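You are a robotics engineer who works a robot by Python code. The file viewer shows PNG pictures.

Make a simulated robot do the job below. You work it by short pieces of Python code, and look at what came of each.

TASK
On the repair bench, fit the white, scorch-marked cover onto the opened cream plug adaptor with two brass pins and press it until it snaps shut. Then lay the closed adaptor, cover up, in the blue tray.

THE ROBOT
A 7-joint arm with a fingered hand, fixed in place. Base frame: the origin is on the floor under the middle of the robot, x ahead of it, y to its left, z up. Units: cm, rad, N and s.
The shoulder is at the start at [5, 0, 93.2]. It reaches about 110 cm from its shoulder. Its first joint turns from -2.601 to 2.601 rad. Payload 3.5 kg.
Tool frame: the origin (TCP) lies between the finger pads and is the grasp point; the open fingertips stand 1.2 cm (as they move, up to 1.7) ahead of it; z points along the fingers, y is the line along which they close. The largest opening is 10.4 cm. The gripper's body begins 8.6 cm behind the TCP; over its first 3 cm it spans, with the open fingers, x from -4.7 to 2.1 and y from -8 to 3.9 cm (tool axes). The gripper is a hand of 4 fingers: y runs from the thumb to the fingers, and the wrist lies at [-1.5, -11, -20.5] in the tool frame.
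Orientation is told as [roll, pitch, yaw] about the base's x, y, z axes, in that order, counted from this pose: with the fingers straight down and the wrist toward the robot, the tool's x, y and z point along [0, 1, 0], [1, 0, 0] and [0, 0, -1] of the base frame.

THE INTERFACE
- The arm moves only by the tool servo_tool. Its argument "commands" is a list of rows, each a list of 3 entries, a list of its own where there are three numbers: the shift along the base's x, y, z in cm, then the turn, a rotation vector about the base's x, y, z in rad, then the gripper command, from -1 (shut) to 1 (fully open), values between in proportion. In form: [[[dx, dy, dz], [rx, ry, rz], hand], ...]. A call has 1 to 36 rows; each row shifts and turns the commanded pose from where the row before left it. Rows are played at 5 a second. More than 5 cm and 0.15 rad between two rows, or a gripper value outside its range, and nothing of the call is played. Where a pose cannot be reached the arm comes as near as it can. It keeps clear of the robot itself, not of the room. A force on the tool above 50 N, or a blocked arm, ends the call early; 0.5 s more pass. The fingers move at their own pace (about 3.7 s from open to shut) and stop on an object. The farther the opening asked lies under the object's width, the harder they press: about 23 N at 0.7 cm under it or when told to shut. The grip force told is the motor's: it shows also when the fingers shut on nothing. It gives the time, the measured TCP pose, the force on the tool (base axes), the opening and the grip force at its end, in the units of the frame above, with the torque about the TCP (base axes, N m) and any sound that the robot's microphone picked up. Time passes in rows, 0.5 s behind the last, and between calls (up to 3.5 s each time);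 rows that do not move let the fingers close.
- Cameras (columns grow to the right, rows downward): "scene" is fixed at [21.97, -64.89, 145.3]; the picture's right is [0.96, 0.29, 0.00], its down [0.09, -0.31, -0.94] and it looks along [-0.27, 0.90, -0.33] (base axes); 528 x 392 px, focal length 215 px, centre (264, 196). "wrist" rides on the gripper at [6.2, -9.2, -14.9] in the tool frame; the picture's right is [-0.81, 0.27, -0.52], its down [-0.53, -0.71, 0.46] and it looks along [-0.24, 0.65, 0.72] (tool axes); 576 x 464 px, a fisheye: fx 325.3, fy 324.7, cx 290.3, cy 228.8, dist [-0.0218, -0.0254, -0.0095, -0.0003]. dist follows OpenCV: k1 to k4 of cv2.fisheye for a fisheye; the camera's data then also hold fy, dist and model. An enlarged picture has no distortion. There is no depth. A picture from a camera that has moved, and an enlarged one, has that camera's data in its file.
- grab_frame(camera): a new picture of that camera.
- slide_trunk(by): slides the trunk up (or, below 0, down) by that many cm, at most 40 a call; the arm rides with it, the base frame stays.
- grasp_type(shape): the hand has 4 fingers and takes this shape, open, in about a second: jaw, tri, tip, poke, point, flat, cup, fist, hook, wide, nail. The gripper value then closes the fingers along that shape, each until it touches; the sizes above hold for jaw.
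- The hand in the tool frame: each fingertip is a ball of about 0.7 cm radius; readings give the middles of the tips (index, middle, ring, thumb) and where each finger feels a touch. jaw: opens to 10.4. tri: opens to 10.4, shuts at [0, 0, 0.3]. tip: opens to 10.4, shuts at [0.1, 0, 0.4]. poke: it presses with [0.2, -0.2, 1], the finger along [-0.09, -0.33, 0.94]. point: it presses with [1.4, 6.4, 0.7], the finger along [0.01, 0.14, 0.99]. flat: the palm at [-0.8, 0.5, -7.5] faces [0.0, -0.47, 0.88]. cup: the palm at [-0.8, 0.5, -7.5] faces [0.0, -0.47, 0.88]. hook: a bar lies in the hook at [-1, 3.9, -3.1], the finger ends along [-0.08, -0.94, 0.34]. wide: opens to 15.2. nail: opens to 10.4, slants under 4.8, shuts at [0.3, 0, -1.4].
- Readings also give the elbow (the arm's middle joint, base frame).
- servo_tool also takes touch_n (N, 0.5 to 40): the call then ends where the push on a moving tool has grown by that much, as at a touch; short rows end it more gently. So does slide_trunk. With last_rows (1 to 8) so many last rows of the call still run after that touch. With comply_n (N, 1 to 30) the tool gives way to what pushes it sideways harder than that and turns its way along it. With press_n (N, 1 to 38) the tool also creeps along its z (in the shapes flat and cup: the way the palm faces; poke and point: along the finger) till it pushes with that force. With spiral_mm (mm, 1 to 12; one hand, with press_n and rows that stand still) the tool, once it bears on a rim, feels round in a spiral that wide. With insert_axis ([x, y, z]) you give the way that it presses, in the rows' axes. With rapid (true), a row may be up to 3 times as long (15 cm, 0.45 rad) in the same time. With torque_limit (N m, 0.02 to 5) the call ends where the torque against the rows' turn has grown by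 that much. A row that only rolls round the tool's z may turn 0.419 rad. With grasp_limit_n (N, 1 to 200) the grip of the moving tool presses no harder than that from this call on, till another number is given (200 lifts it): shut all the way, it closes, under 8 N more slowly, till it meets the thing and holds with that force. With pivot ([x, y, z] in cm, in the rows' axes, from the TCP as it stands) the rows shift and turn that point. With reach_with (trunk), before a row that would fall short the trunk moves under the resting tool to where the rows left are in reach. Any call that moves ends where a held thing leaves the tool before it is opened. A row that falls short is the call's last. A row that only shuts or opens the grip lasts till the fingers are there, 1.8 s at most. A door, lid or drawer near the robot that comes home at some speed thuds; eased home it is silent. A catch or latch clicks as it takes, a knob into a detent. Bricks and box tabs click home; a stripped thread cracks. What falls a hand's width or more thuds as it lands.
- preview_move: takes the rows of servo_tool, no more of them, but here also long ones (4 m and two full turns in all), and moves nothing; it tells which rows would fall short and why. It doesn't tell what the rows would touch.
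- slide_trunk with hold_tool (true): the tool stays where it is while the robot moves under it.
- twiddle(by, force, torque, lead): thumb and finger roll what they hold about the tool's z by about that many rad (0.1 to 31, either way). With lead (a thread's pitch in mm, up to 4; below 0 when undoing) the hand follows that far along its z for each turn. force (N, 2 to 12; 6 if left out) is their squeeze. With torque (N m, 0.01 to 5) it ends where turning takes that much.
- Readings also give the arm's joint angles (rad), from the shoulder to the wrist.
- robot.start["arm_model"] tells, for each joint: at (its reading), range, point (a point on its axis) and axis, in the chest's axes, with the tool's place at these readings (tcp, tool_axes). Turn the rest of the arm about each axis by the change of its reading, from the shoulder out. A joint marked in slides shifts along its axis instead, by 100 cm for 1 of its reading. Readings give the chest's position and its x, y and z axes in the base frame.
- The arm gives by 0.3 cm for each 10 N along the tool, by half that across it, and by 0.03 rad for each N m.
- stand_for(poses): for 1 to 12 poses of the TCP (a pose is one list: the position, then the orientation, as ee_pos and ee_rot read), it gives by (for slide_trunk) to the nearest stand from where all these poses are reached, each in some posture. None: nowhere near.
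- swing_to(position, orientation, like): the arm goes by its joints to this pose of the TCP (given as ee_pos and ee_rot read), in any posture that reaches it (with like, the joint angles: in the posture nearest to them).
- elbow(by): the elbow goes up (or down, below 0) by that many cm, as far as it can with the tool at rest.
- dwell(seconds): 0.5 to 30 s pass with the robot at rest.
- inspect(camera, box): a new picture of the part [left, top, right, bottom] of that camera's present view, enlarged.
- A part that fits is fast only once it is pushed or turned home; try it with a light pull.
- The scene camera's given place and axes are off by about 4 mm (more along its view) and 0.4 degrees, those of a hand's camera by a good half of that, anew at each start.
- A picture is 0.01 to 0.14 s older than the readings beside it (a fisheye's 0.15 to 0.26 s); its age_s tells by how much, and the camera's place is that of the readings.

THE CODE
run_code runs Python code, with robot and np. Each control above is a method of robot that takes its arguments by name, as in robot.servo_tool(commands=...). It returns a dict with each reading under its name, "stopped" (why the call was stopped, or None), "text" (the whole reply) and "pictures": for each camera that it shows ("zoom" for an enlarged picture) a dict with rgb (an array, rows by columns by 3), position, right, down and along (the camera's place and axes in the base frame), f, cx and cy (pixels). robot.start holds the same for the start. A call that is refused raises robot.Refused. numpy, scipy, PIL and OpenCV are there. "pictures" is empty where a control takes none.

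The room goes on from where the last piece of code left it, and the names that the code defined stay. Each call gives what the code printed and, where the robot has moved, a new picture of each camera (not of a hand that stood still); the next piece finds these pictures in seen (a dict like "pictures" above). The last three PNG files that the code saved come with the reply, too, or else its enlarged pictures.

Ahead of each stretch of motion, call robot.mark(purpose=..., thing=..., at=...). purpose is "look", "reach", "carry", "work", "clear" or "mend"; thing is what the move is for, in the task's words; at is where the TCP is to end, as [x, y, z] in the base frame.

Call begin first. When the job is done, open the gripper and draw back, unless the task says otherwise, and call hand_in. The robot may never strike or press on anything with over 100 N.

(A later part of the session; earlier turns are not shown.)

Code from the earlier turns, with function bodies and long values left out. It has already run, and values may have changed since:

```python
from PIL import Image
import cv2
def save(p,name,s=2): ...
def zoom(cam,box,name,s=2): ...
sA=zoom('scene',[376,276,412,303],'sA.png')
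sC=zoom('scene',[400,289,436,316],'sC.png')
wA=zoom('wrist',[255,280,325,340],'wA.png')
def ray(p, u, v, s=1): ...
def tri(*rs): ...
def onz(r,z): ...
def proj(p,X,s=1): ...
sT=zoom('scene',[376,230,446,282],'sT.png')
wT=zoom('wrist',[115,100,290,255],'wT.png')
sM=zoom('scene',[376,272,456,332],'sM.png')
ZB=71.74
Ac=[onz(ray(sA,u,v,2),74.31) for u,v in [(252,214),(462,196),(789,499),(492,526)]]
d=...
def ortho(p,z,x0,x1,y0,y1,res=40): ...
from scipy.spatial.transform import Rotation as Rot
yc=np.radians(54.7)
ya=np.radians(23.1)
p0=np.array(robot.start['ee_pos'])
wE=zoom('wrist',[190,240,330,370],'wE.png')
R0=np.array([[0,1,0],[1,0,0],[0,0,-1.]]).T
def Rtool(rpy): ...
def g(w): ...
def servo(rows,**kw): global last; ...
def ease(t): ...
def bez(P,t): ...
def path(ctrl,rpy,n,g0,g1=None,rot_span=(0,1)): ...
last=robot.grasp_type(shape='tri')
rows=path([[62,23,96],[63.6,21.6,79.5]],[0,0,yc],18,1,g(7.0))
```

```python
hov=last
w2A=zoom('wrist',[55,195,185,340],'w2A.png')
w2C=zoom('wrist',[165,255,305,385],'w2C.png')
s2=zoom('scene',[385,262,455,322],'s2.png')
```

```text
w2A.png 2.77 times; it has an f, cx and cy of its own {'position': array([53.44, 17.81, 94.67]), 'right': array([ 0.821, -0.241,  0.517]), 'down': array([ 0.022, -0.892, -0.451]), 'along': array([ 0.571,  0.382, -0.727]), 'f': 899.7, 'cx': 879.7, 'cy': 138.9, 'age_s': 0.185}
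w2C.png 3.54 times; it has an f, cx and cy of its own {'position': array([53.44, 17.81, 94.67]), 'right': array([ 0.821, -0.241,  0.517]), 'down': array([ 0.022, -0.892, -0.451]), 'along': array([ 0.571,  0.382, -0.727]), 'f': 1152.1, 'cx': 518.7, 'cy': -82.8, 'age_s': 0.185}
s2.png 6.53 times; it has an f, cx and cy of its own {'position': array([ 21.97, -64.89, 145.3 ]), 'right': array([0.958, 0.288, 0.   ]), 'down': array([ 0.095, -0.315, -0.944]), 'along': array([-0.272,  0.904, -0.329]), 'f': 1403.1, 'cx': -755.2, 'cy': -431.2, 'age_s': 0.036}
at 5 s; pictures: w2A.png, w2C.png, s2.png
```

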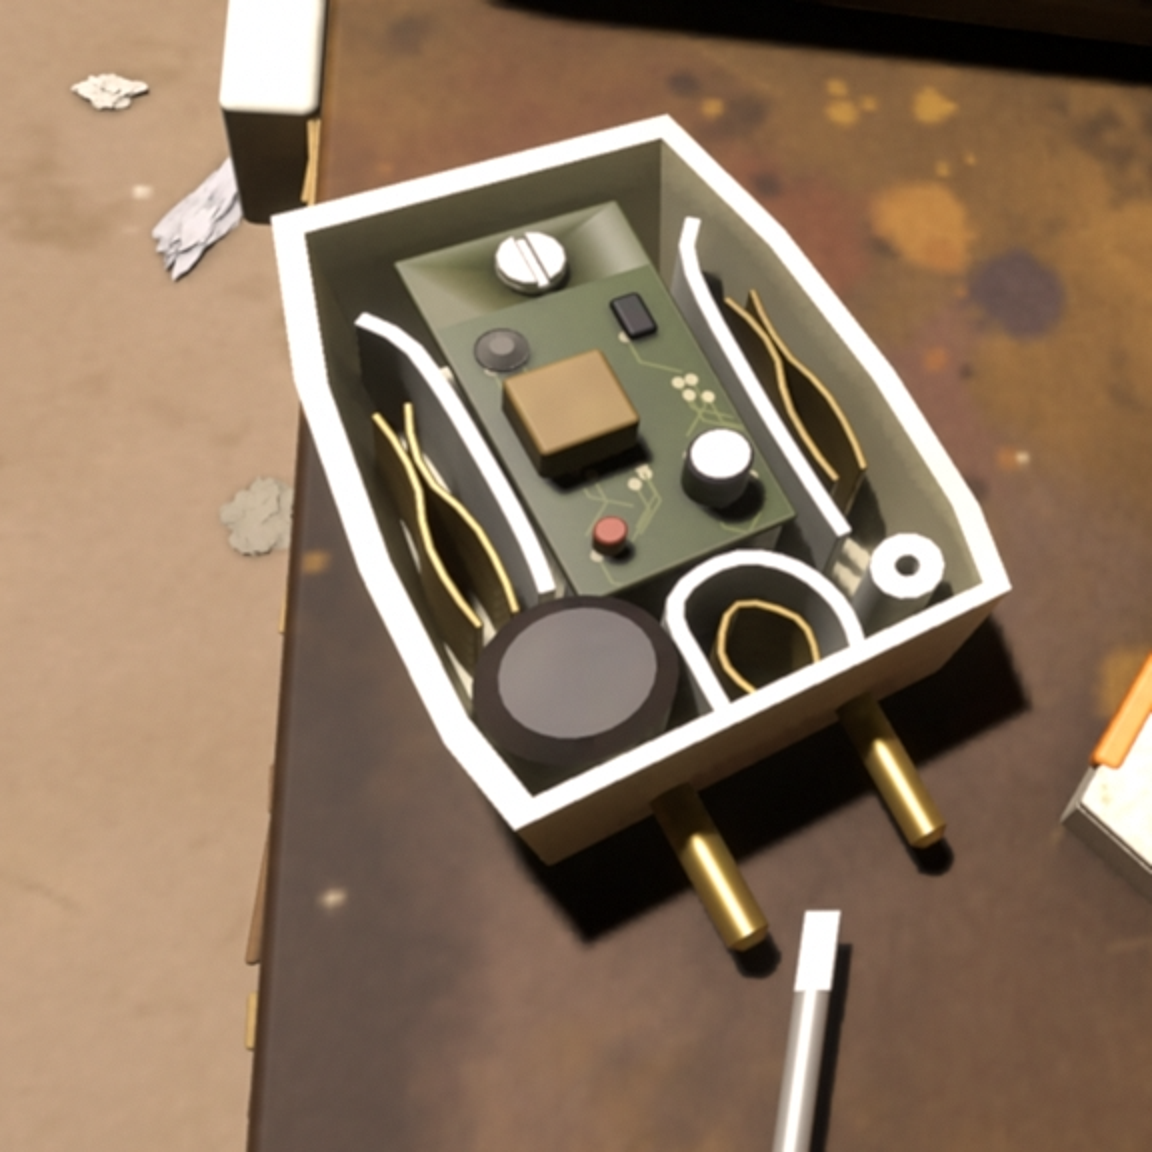

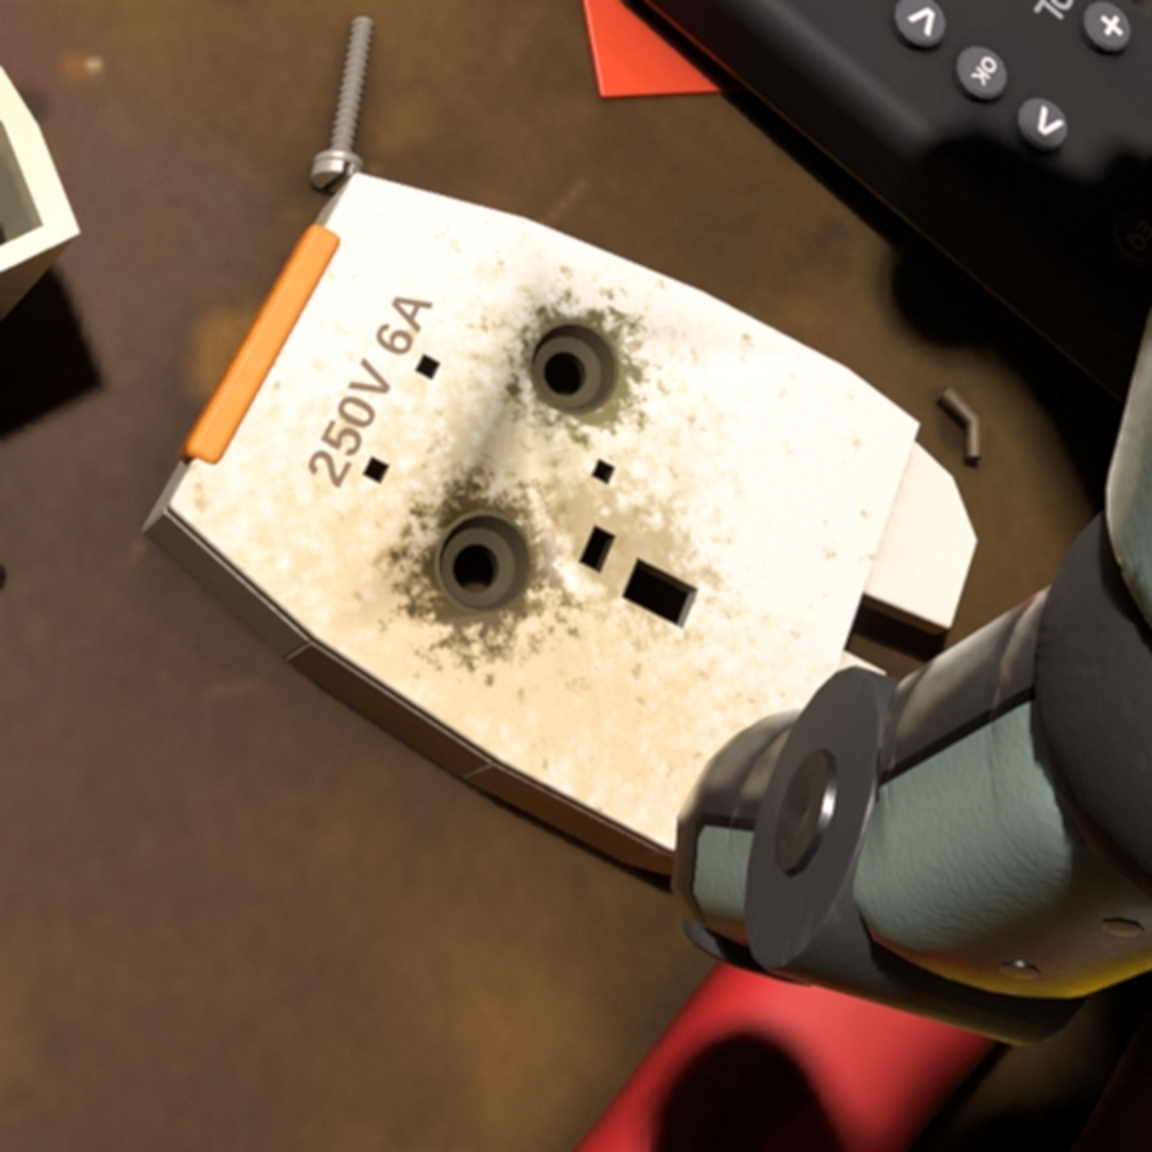

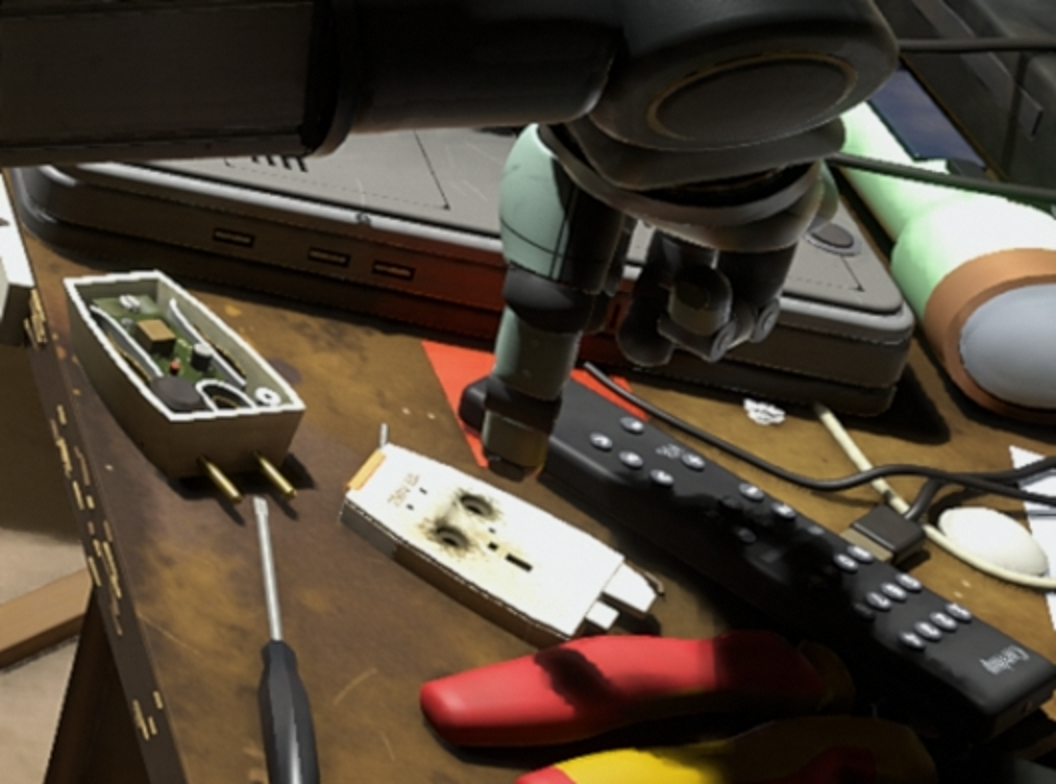

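```python
from scipy.optimize import least_squares
# pictures: name -> (pic, pose id)
PIC={'sA':(sA,'s'),'sC':(sC,'s'),'sT':(sT,'s'),'sM':(sM,'s'),'wA':(wA,0),'wT':(wT,0),'wE':(wE,0),'w2A':(w2A,1),'w2C':(w2C,1)}
POSE={0:robot.start,1:hov}
OBS={
'A0':[('sA',251,214),('wA',361,724),('w2A',271,217)],
'A1':[('sA',462,196),('wA',349,432),('w2A',667,114)],
'A2':[('sA',790,500),('w2A',1012,588),('w2C',80,232)],
'A3':[('sA',492,527),('w2A',517,831)],
'cap':[('sA',562,370),('wA',640,553),('w2A',721,453)],
'purple':[('wA',408,254),('w2A',1017,293)],
'yellow':[('sA',627,283),('wA',215,205),('w2A',933,105)],
'speck':[('wA',544,346),('w2A',1022,457),('w2C',94,65)],
'speck3':[('sA',352,632),('w2A',333,898)],
'yel2':[('sA',281,465),('wA',448,844),('w2A',315,562)],
'paper':[('sC',481,253),('wA',682,57),('w2C',602,97)],
'stip':[('sC',266,160),('wA',584,170),('w2C',362,20)],
'C0':[('sC',181,317),('w2C',168,505)],
'C1':[('sC',277,201),('w2C',355,173)],
'C2':[('sC',799,455),('w2C',920,425)],
'h1':[('sC',353,306),('w2C',427,367)],
'h2':[('sC',324,343),('w2C',376,469)],
'h3':[('sC',506,396),('w2C',603,471)],
'C0b':[('sC',168,371),('w2C',143,531)],
'A3b':[('sA',478,655),('w2A',549,865)],
'ok':[('sC',816,234),('wE',987,153),('w2C',983,71)],
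'lap1':[('sT',570,721),('wT',1071,986)],
'lap2':[('sT',100,493),('wT',696,1132)],
}
def corr(p,pid,x):
    q=dict(p); A=np.stack([p['right'],p['down'],p['along']],1); o=np.array(p['position'],float)
    if pid=='s':
        o=o+A@x[0:3]; A=A@Rot.from_rotvec(x[3:6]).as_matrix()
    else:
        o=o+A@x[6:9]; A=A@Rot.from_rotvec(x[9:12]).as_matrix()
        if pid is not None:
            e=x[12+6*pid:18+6*pid]; t=np.array(POSE[pid]['ee_pos']); E=Rot.from_rotvec(e[3:]).as_matrix()
            o=t+e[:3]+E@(o-t); A=E@A
    q['position']=o;q['right'],q['down'],q['along']=A.T
    return q
LEVEL=[['A0','A1','A2','A3'],['C0','C1','C2','h1','h2','h3'],['purple','yellow','speck','speck3','yel2','paper','C0b','A3b']]
def bundle():
    names=list(OBS); nP=len(POSE); n0=12+6*nP
    X0=np.array([tri(*[ray(PIC[k][0],u,v,2) for k,u,v in OBS[n]])[0] for n in names])
    sig=np.array([.3,.3,.6,.005,.005,.005,.17,.17,.3,.003,.003,.003]+[.05,.05,.05,.0015,.0015,.0015]*nP)
    def res(x):
        X=x[n0:].reshape(-1,3); C={k:corr(p,pid,x) for k,(p,pid) in PIC.items()}
        r=[x[:n0]/sig]
        for i,n in enumerate(names):
            for k,u,v in OBS[n]: r.append((proj(C[k],X[i],2)[0]-[u,v])/1.5)
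        for L in LEVEL:
            z=np.array([X[names.index(n),2] for n in L]); r.append((z-z.mean())/0.02)
        return np.concatenate(r)
    s=least_squares(res,np.concatenate([np.zeros(n0),X0.ravel()]),loss='soft_l1',x_scale='jac')
    cov=np.linalg.inv(s.jac.T@s.jac); sd=np.sqrt(np.diag(cov))
    print('cost',s.cost,len(s.fun)); print(s.x[:n0].reshape(-1,6).round(4)); print('sd',sd[6:12],sd[n0:n0+3])
    return s.x,dict(zip(names,s.x[n0:].reshape(-1,3)))
xb,PT=bundle()
for k,v in PT.items(): print(k,v)
cA=corr(w2A,1,xb);cC=corr(w2C,1,xb)
zA=np.mean([PT[k][2] for k in LEVEL[0]]);zC=np.mean([PT[k][2] for k in LEVEL[1]]);ZB=np.mean([PT[k][2] for k in LEVEL[2]])
print(zA,zC,ZB)
oA=(PT['A0']+PT['A1'])/2; dA=(PT['A2']+PT['A3'])/2-oA; LA=np.linalg.norm(dA); dA/=LA; nA=np.array([-dA[1],dA[0],0])
print('A',oA,LA,np.degrees(np.arctan2(dA[1],dA[0])))
for u,v in [(271,217),(296,391),(360,575),(445,745),(517,831),(1012,588),(977,502),(890,362),(779,225),(667,114),(305,235),(660,141),(979,582),(532,798)]:
    X=onz(ray(cA,u,v,2),zA)-oA; print(round(X@dA,2),round(X@nA,2))
oC=(PT['C0']+PT['C1'])/2; nC=PT['C1']-PT['C0']; nC[2]=0; nC/=np.linalg.norm(nC); dC=np.array([nC[1],-nC[0],0])
print('C',oC,np.degrees(np.arctan2(dC[1],dC[0])))
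for u,v in [(168,505),(313,640),(497,763),(920,425),(843,365),(698,287),(525,217),(355,173),(427,367),(376,469),(603,471),(977,540),(950,628)]:
    X=onz(ray(cC,u,v,2),zC)-oC; print(round(X@dC,2),round(X@nC,2))
```

```text
cost 8.383497262819127 154
[[-0.075 -0.034  0.024  0.001 -0.004 -0.003]
 [ 0.009  0.001  0.06  -0.002  0.    -0.   ]
 [ 0.001  0.    -0.005 -0.     0.     0.   ]
 [ 0.002 -0.     0.004  0.    -0.    -0.   ]]
sd [0.135 0.134 0.184 0.002 0.002 0.002] [0.108 0.115 0.217]
A0 [51.574 28.514 74.651]
A1 [54.888 29.951 74.657]
A2 [58.051 24.219 74.648]
A3 [53.646 22.279 74.652]
cap [55.302 25.774 74.966]
purple [59.017 29.068 72.145]
yellow [58.158 31.888 72.145]
speck [58.887 26.733 72.141]
speck3 [52.215 22.415 72.142]
yel2 [51.912 25.839 72.149]
paper [64.196 26.127 72.149]
stip [61.57  27.072 72.3  ]
C0 [58.922 22.128 73.176]
C1 [60.979 25.084 73.178]
C2 [66.661 21.861 73.178]
h1 [61.413 23.091 73.181]
h2 [60.792 22.192 73.177]
h3 [63.011 21.867 73.173]
C0b [58.944 22.132 72.15 ]
A3b [53.94  22.452 72.147]
ok [67.888 25.484 74.164]
lap1 [64.645 34.142 76.472]
lap2 [53.172 42.419 76.575]
74.65203284170653 73.17729590187928 72.1459505174421
A [53.231 29.232 74.654] 6.530561297769377 -66.37132063651346
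-0.0 -1.81
1.81 -2.29
3.73 -2.52
5.53 -2.57
6.54 -2.4
6.52 2.41
5.48 2.55
3.62 2.52
1.66 2.24
-0.0 1.81
0.28 -1.64
0.29 1.61
6.31 2.14
6.33 -2.19
C [59.951 23.606 73.177] -34.82471333765866
-0.0 -1.8
1.69 -2.28
3.68 -2.53
6.51 2.4
5.45 2.57
3.65 2.54
1.7 2.27
-0.01 1.8
1.49 0.41
1.5 -0.68
3.5 0.32
7.55 1.57
7.55 0.58
at 5 s; pictures: none, as the robot has not moved
```

```python
yc=np.radians(55.15)
G=oC+4.1*dC
robot.mark(purpose='reach',thing='white, scorch-marked cover',at=[float(G[0]),float(G[1]),73.4])
rows=path([[G[0],G[1],77],[G[0],G[1],74.2]],[0,0,yc],8,g(7.0),g(6.3))
rows[-1][0][2]-=0.15
rows+=[[[0,0,-0.12],[0,0,0],g(6.3)]]*9
r=servo(rows,touch_n=2.5)
```

```text
t: 9.3
ee_pos: [63.0, 21.16, 73.59]
ee_rot: [0.005, -0.003, 0.964]
ft_force: [0.2, 0.1, 1.1]
wrist_torque: [0.07, -0.06, 0.01]
grip_width: 6.46
finger_force: 0.0
shape: tri
fingertips: [[0.92, 3.86, 0.43], [-0.94, 3.92, 0.42], [-2.5, -0.67, -5.45], [0.08, -4.0, 0.27]]
touch: [-, [-0.96, 5.31, -0.04], -, -]
joint angles: [-0.208, 1.588, 0.079, 0.065, 0.478, -1.134, -0.859]
elbow: [48.1, 8.99, 93.92]
joints allow a turn about the tool's z of: [2.793, -1.571]
trunk travel left (down, up): [-41.7, 29.3]
chest position: [0.04, 0.08, 93.23]
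chest axes: [[1.0, 0.0, 0.0005], [0.0, 1.0, -0.0005], [-0.0005, 0.0005, 1.0]]
stopped in row 14: the force on the tool changed by as much as was asked; the commanded pose now lies on the row's line, as far along as the tool got
at 9 s; pictures: scene, wrist
```

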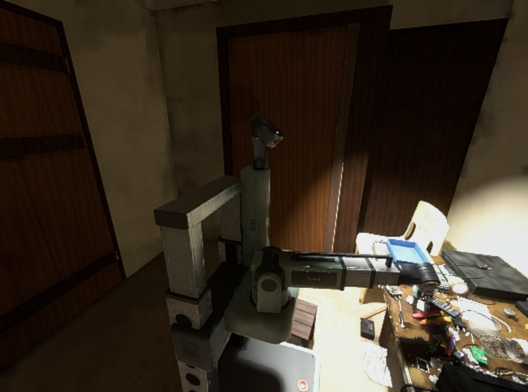

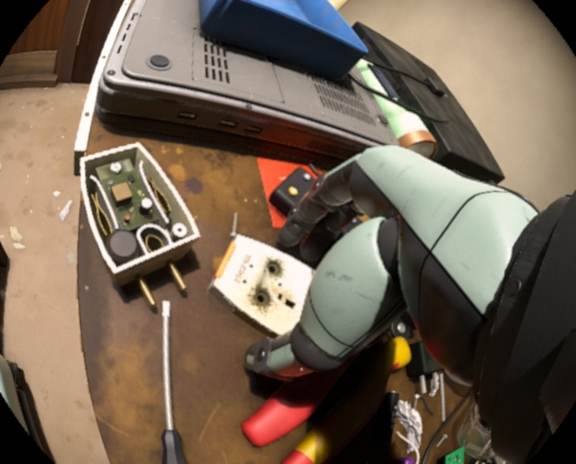

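```python
low=last
w3A=zoom('wrist',[70,130,220,320],'w3A.png')
w3C=zoom('wrist',[195,190,365,390],'w3C.png')
s3=zoom('scene',[398,284,442,317],'s3.png')
```

```text
w3A.png 2.37 times; it has an f, cx and cy of its own {'position': array([52.87, 17.09, 88.58]), 'right': array([ 0.823, -0.239,  0.515]), 'down': array([ 0.029, -0.888, -0.459]), 'along': array([ 0.567,  0.393, -0.724]), 'f': 772.0, 'cx': 707.2, 'cy': 300.6, 'age_s': 0.183}
w3C.png 2.56 times; it has an f, cx and cy of its own {'position': array([52.87, 17.09, 88.58]), 'right': array([ 0.823, -0.239,  0.515]), 'down': array([ 0.029, -0.888, -0.459]), 'along': array([ 0.567,  0.393, -0.724]), 'f': 833.4, 'cx': 319.7, 'cy': 102.9, 'age_s': 0.183}
s3.png 11.88 times; it has an f, cx and cy of its own {'position': array([ 21.97, -64.89, 145.3 ]), 'right': array([0.958, 0.288, 0.   ]), 'down': array([ 0.095, -0.315, -0.944]), 'along': array([-0.272,  0.904, -0.329]), 'f': 2551.1, 'cx': -1589.1, 'cy': -1045.3, 'age_s': 0.035}
at 9 s; pictures: w3A.png, w3C.png, s3.png
```

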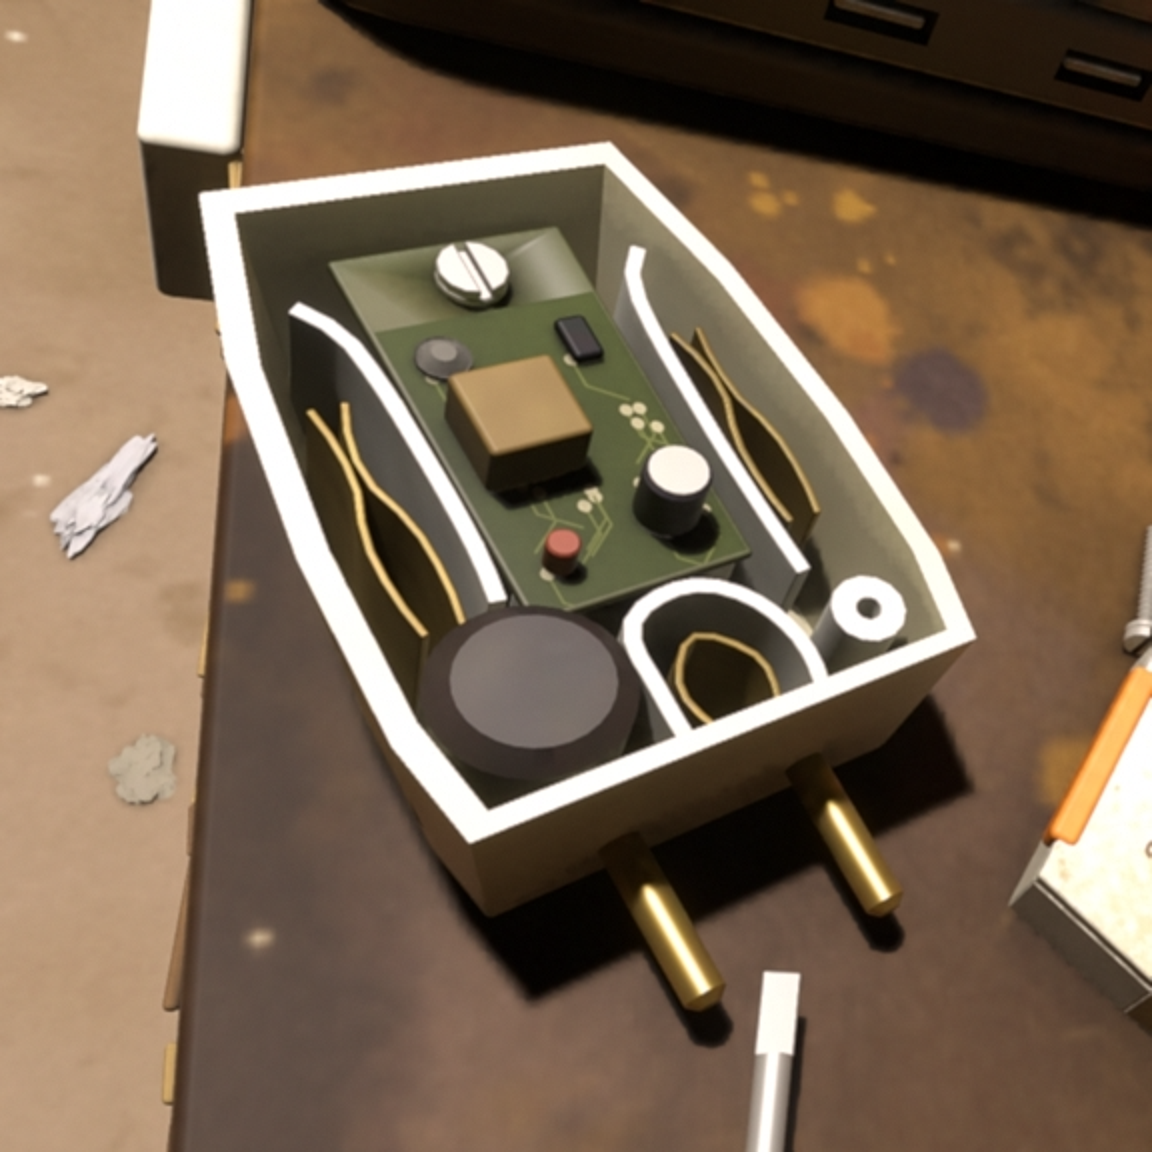

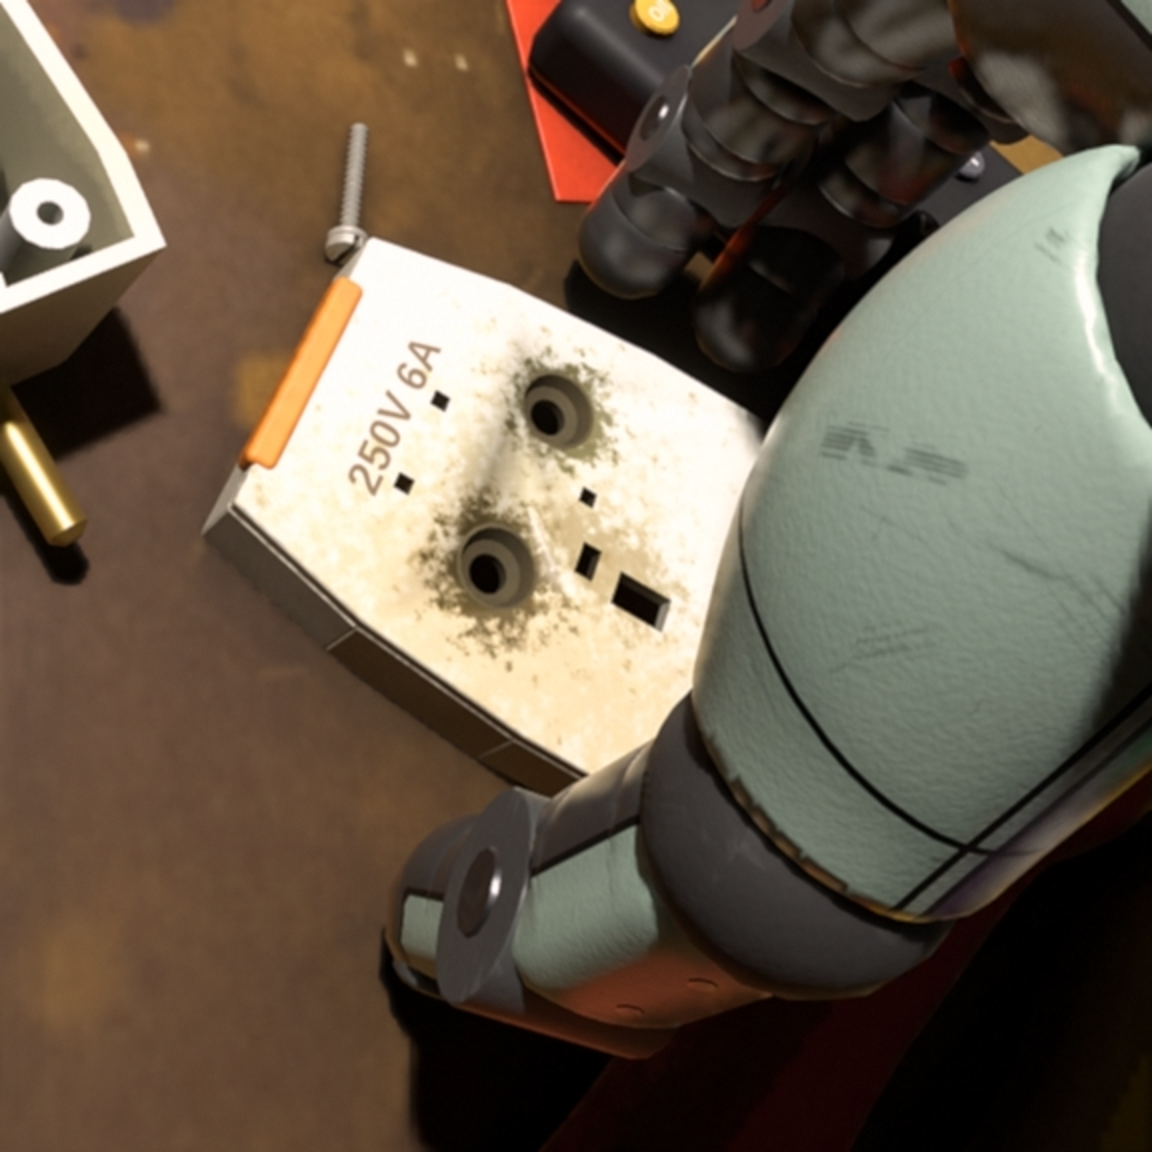

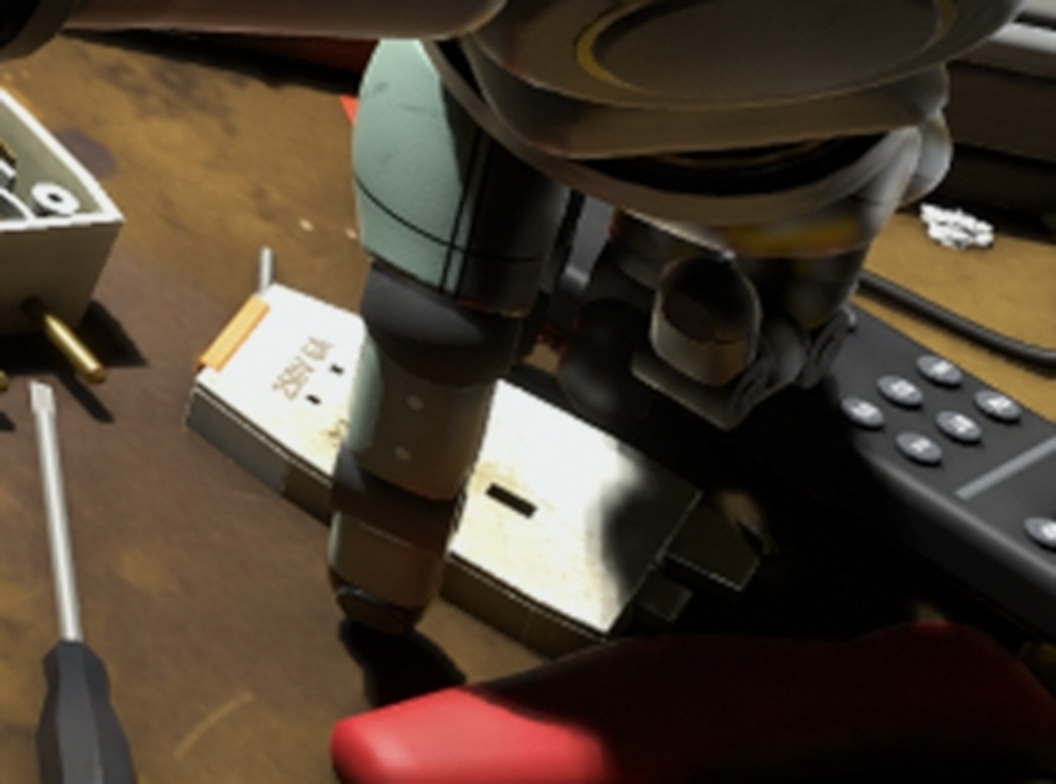

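```python
POSE[2]=low; PIC['w3A']=(w3A,2); PIC['w3C']=(w3C,2)
for n,o in {'A0':[('w3A',199,193)],'A1':[('w3A',611,141)],'A2':[('w3A',976,636),('w3C',167,245)],'A3':[('w3A',469,843)],'cap':[('w3A',678,470)],'yellow':[('w3A',853,206)],'speck':[('w3A',953,546),('w3C',142,146)],'speck3':[('w3A',260,938)],'yel2':[('w3A',239,591)],'paper':[('w3C',556,200)],'stip':[('w3C',359,126)],'C0':[('w3C',232,503)],'C1':[('w3C',370,237)],'h1':[('w3C',440,401)],'h2':[('w3C',404,484)],'h3':[('w3C',587,497)],'C0b':[('w3C',202,534)],'A3b':[('w3A',490,916)]}.items(): OBS[n]+=o
xb,PT=bundle()
for k,v in PT.items(): print(k,v)
c3=corr(w3C,2,xb)
def overlay(p,pts,name,s=2,lines=(),circles=()):
    im=cv2.resize(p['rgb'],None,fx=s,fy=s,interpolation=cv2.INTER_CUBIC).copy()
    for X in pts:
        u=proj(p,X,s)[0]; cv2.drawMarker(im,(int(round(u[0])),int(round(u[1]))),(255,0,0),cv2.MARKER_CROSS,12,1)
    for L,col in lines:
        u=proj(p,np.array(L),s); cv2.polylines(im,[np.round(u*16).astype(np.int32)],True,col,1,cv2.LINE_AA,4)
    for X,rad in circles:
        d=X-p['position'];d/=np.linalg.norm(d);a=np.cross(d,[0,0,1]);a/=np.linalg.norm(a);b=np.cross(d,a)
        u=proj(p,np.array([X+rad*(a*np.cos(t)+b*np.sin(t)) for t in np.linspace(0,6.28,30)]),s); cv2.polylines(im,[np.round(u*16).astype(np.int32)],True,(0,255,0),1,cv2.LINE_AA,4)
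    Image.fromarray(im).save(name)
T=[np.array(low['ee_pos'])+Rtool(low['ee_rot'])@np.array(t) for t in low['fingertips']]
print(T)
overlay(c3,T,'ov.png',circles=[(t,.7) for t in T])
overlay(corr(s3,'s',xb),T,'ov2.png',circles=[(t,.7) for t in T])
```

```text
cost 20.331753687805744 200
[[-0.062 -0.024  0.005  0.001 -0.004 -0.003]
 [ 0.006 -0.035  0.15  -0.002  0.    -0.001]
 [ 0.003 -0.002 -0.001 -0.     0.     0.   ]
 [ 0.053 -0.089  0.009 -0.    -0.    -0.001]
 [-0.058  0.116 -0.009  0.     0.     0.   ]]
sd [0.137 0.136 0.204 0.002 0.002 0.002] [0.128 0.131 0.222]
A0 [51.683 28.49  74.601]
A1 [55.002 29.93  74.607]
A2 [58.163 24.197 74.599]
A3 [53.749 22.261 74.601]
cap [55.41  25.751 74.916]
purple [59.13  29.045 72.091]
yellow [58.272 31.862 72.088]
speck [58.998 26.706 72.084]
speck3 [52.328 22.389 72.088]
yel2 [52.022 25.813 72.095]
paper [64.318 26.109 72.102]
stip [61.686 27.047 72.246]
C0 [59.029 22.101 73.12 ]
C1 [61.088 25.065 73.121]
C2 [66.779 21.839 73.124]
h1 [61.528 23.068 73.127]
h2 [60.907 22.165 73.124]
h3 [63.127 21.848 73.117]
C0b [59.056 22.108 72.096]
A3b [54.059 22.429 72.094]
ok [68.007 25.463 74.112]
lap1 [64.763 34.124 76.418]
lap2 [53.28  42.402 76.516]
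[array([64.444, 24.858, 73.176]), array([66.007, 23.846, 73.177]), array([64.685, 19.155, 79.025]), array([60.653, 17.921, 73.308])]
at 9 s; pictures: ov.png, ov2.png
```

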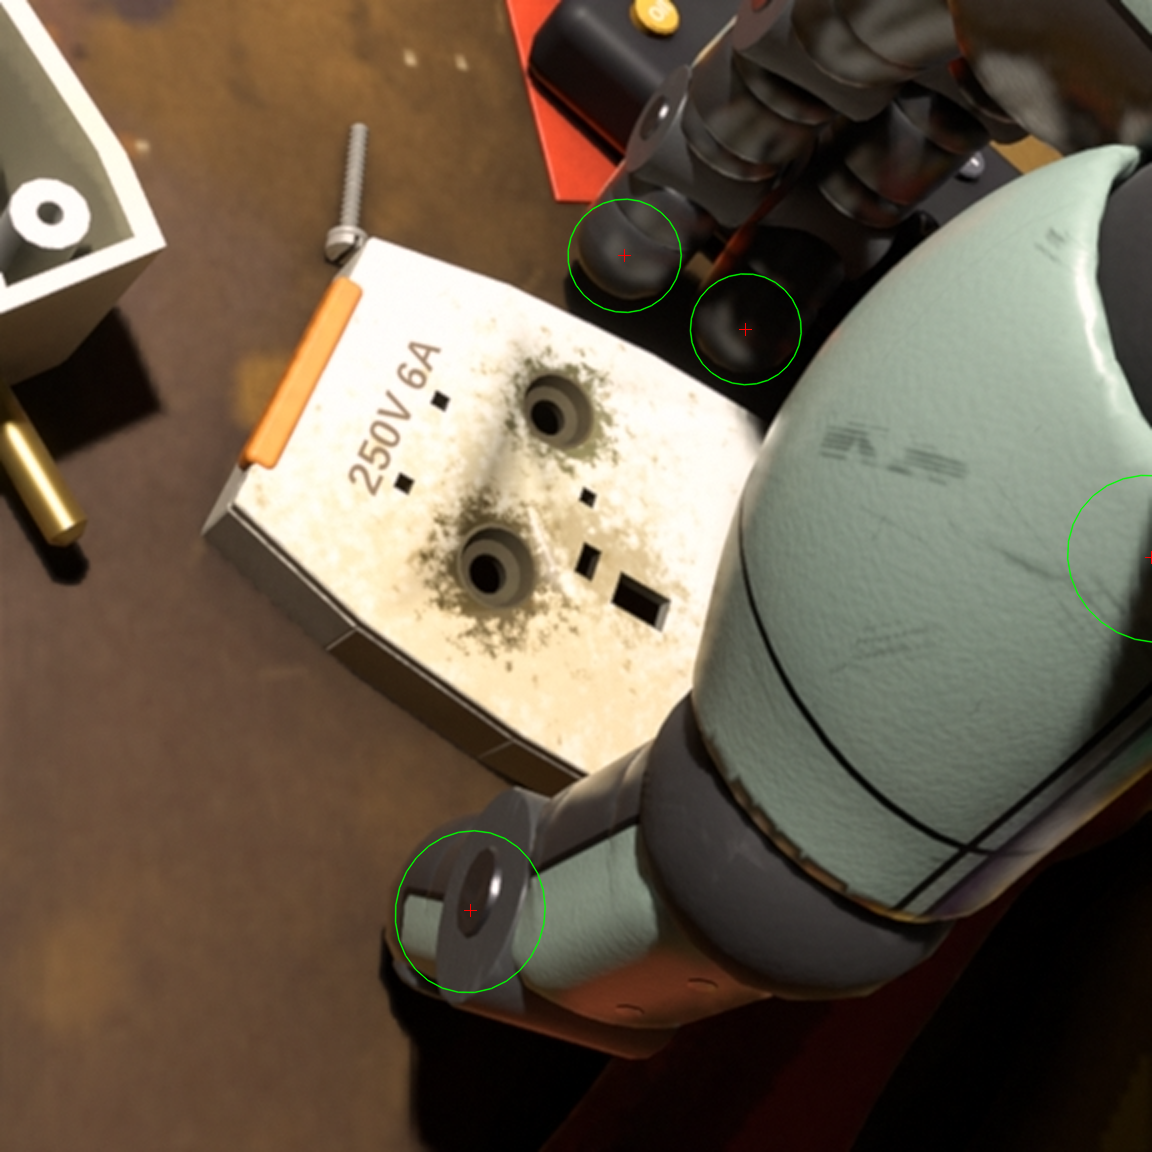

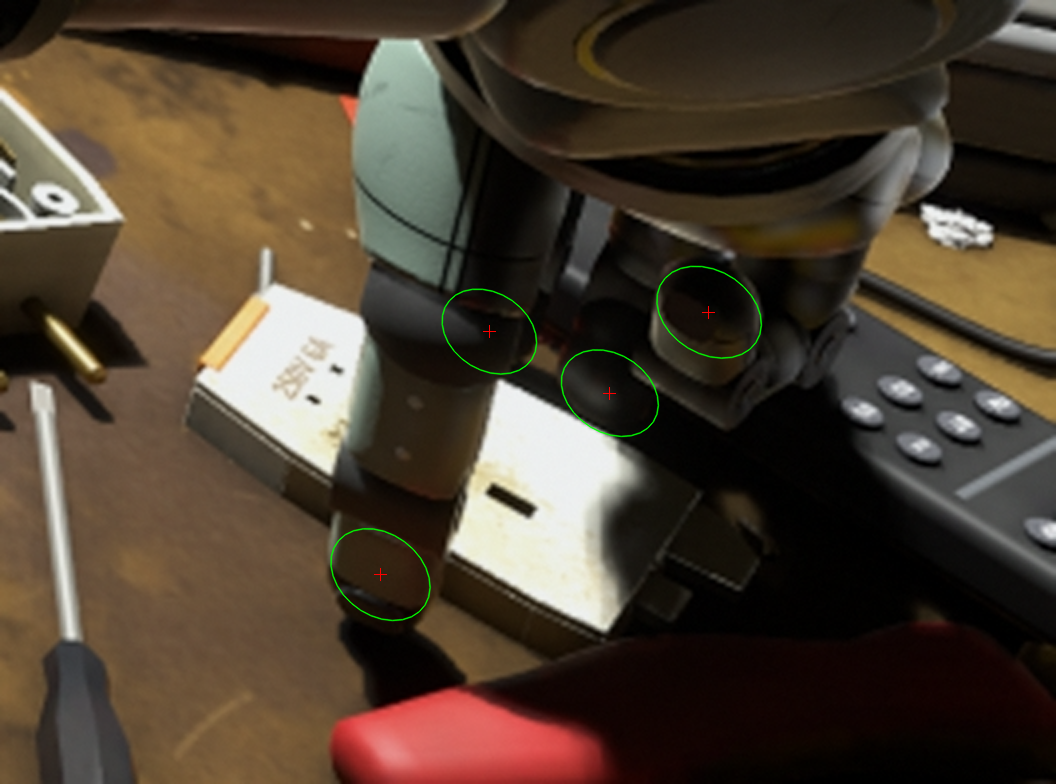

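```python
robot.mark(purpose='reach',thing='white, scorch-marked cover',at=[63.3,21.1,73.2])
sh=0.28*dC+0.12*nC
rows=[[[sh[0]/2,sh[1]/2,0],[0,0,0],g(5.6)],[[sh[0]/2,sh[1]/2,-0.05],[0,0,0],g(5.6)]]+[[[0,0,-0.08],[0,0,0],g(5.6)]]*6
r=servo(rows,touch_n=2.5)
```

```text
t: 10.5
ee_pos: [63.38, 21.26, 73.65]
ee_rot: [0.004, 0.001, 0.965]
ft_force: [0.5, 0.5, -0.1]
wrist_torque: [-0.03, -0.02, 0.01]
grip_width: 5.74
finger_force: 0.0
shape: tri
fingertips: [[0.85, 3.5, 0.4], [-0.86, 3.59, 0.39], [-2.5, -0.67, -5.45], [-0.04, -3.83, 0.34]]
joint angles: [-0.204, 1.59, 0.08, 0.066, 0.478, -1.138, -0.859]
elbow: [48.67, 9.05, 93.83]
joints allow a turn about the tool's z of: [2.793, -1.571]
trunk travel left (down, up): [-41.7, 29.3]
chest position: [0.05, 0.09, 93.23]
chest axes: [[1.0, 0.0, 0.0004], [0.0, 1.0, -0.0006], [-0.0004, 0.0006, 1.0]]
stopped in row 3: the force on the tool changed by as much as was asked; the commanded pose now lies on the row's line, as far along as the tool got
at 10 s; pictures: scene, wrist
```

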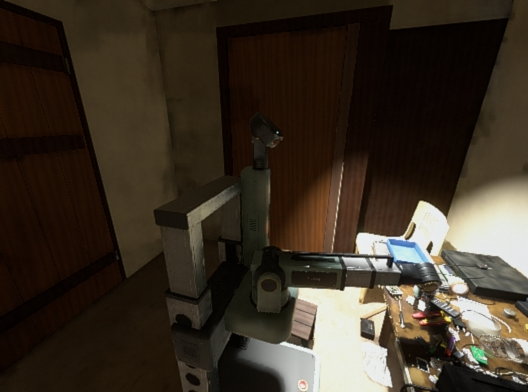

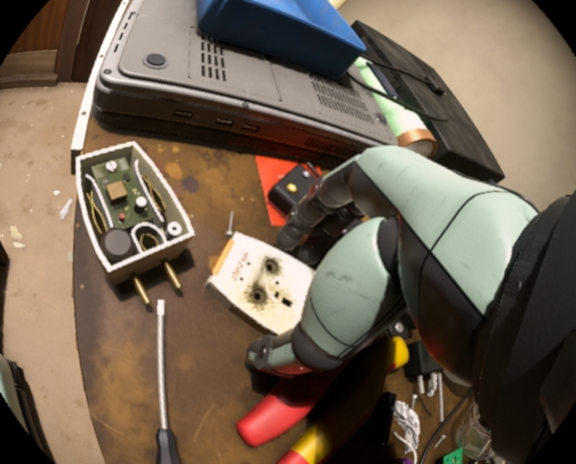

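```python
sh=-0.06*nC/6
rows=[[[sh[0],sh[1],-0.09],[0,0,0],g(5.6)]]*6
r=servo(rows,touch_n=3.5)
w4C=zoom('wrist',[195,190,365,390],'w4C.png')
s4=zoom('scene',[398,284,442,317],'s4.png')
```

```text
t: 12.0
ee_pos: [63.42, 21.13, 73.23]
ee_rot: [0.004, -0.001, 0.965]
ft_force: [0.6, -0.5, 2.2]
wrist_torque: [0.03, 0.01, 0.02]
grip_width: 5.7
finger_force: 0.0
shape: tri
fingertips: [[0.98, 3.48, 0.35], [-0.88, 3.53, 0.39], [-2.5, -0.67, -5.45], [-0.03, -3.69, 0.36]]
touch: [[1.35, 3.72, 1.18], -, -, -]
joint angles: [-0.204, 1.581, 0.08, 0.066, 0.48, -1.131, -0.864]
elbow: [48.65, 9.24, 93.75]
joints allow a turn about the tool's z of: [2.793, -1.571]
trunk travel left (down, up): [-41.7, 29.3]
chest position: [0.04, 0.08, 93.23]
chest axes: [[1.0, 0.0, 0.0005], [0.0, 1.0, -0.0006], [-0.0005, 0.0006, 1.0]]
w4C.png 2.56 times; it has an f, cx and cy of its own {'position': array([53.2 , 17.08, 88.23]), 'right': array([ 0.824, -0.24 ,  0.514]), 'down': array([ 0.027, -0.888, -0.459]), 'along': array([ 0.567,  0.392, -0.725]), 'f': 833.4, 'cx': 319.7, 'cy': 102.9, 'age_s': 0.17}
s4.png 11.88 times; it has an f, cx and cy of its own {'position': array([ 21.97, -64.89, 145.3 ]), 'right': array([0.958, 0.288, 0.   ]), 'down': array([ 0.095, -0.315, -0.944]), 'along': array([-0.272,  0.904, -0.329]), 'f': 2551.1, 'cx': -1589.1, 'cy': -1045.3, 'age_s': 0.054}
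at 12 s; pictures: scene, wrist, w4C.png, s4.png
```

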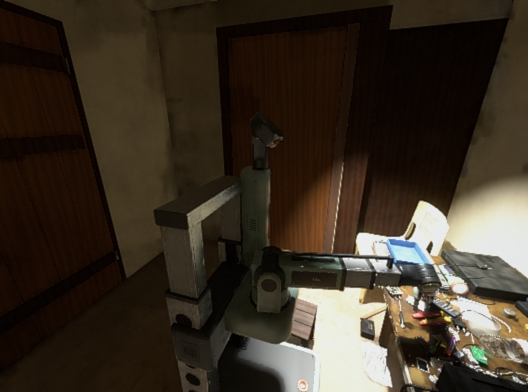

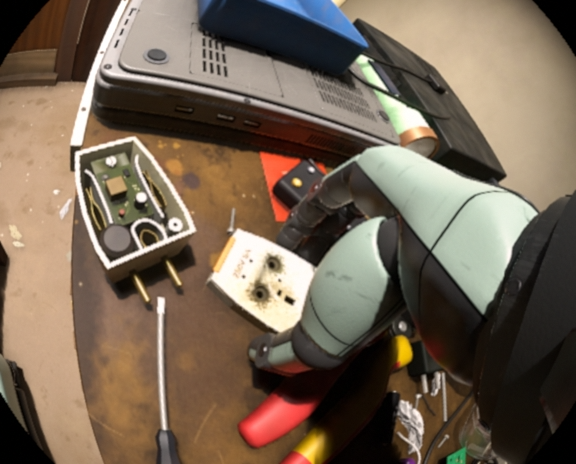

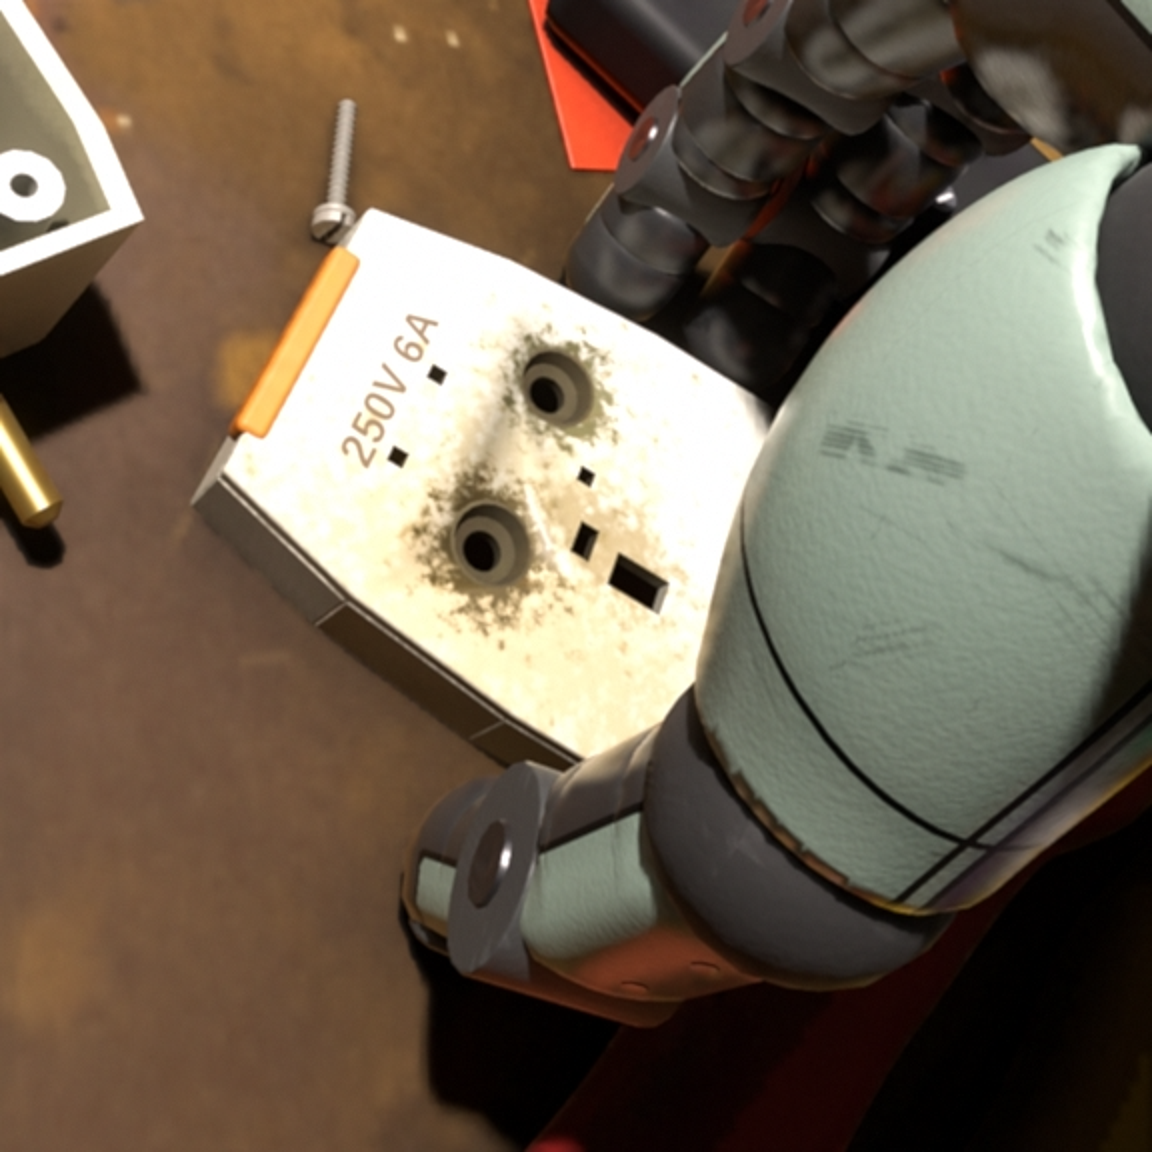

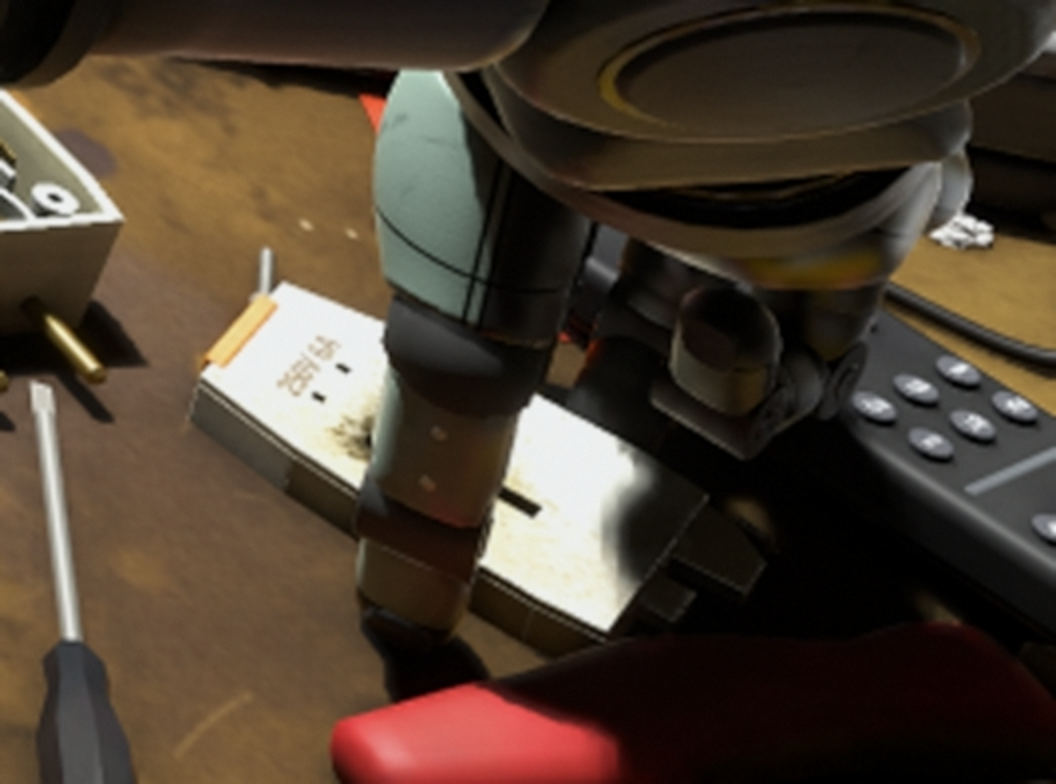

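```python
r=servo([[[0,0,0.03],[0,0,0],-1]]+[[[0,0,0],[0,0,0],-1]]*2,grasp_limit_n=12)
w5C=zoom('wrist',[195,190,365,390],'w5C.png')
s5=zoom('scene',[398,284,442,317],'s5.png')
```

```text
t: 13.7
ee_pos: [63.44, 21.1, 73.25]
ee_rot: [0.004, -0.001, 0.965]
ft_force: [-0.6, 0.8, 0.8]
mean force: [0.53, 0.46, 1.21]
wrist_torque: [0.02, -0.04, 0.02]
grip_width: 4.38
finger_force: 11.4
shape: tri
fingertips: [[0.84, 2.83, 0.39], [-0.75, 2.93, 0.4], [-2.51, -0.61, -6.24], [-0.07, -3.02, 0.31]]
touch: [[0.84, 2.48, 0.59], [-0.95, 2.55, 0.33], -, [-0.06, -2.54, 0.34]]
joint angles: [-0.202, 1.581, 0.08, 0.066, 0.482, -1.131, -0.864]
elbow: [48.69, 8.88, 93.97]
joints allow a turn about the tool's z of: [2.793, -1.571]
trunk travel left (down, up): [-41.7, 29.3]
chest position: [0.04, 0.09, 93.23]
chest axes: [[1.0, 0.0, 0.0004], [0.0, 1.0, -0.0006], [-0.0004, 0.0006, 1.0]]
w5C.png 2.56 times; it has an f, cx and cy of its own {'position': array([53.23, 17.05, 88.25]), 'right': array([ 0.824, -0.24 ,  0.514]), 'down': array([ 0.027, -0.888, -0.459]), 'along': array([ 0.567,  0.392, -0.725]), 'f': 833.4, 'cx': 319.7, 'cy': 102.9, 'age_s': 0.177}
s5.png 11.88 times; it has an f, cx and cy of its own {'position': array([ 21.97, -64.89, 145.3 ]), 'right': array([0.958, 0.288, 0.   ]), 'down': array([ 0.095, -0.315, -0.944]), 'along': array([-0.272,  0.904, -0.329]), 'f': 2551.1, 'cx': -1589.1, 'cy': -1045.3, 'age_s': 0.029}
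at 14 s; pictures: scene, wrist, w5C.png, s5.png
```

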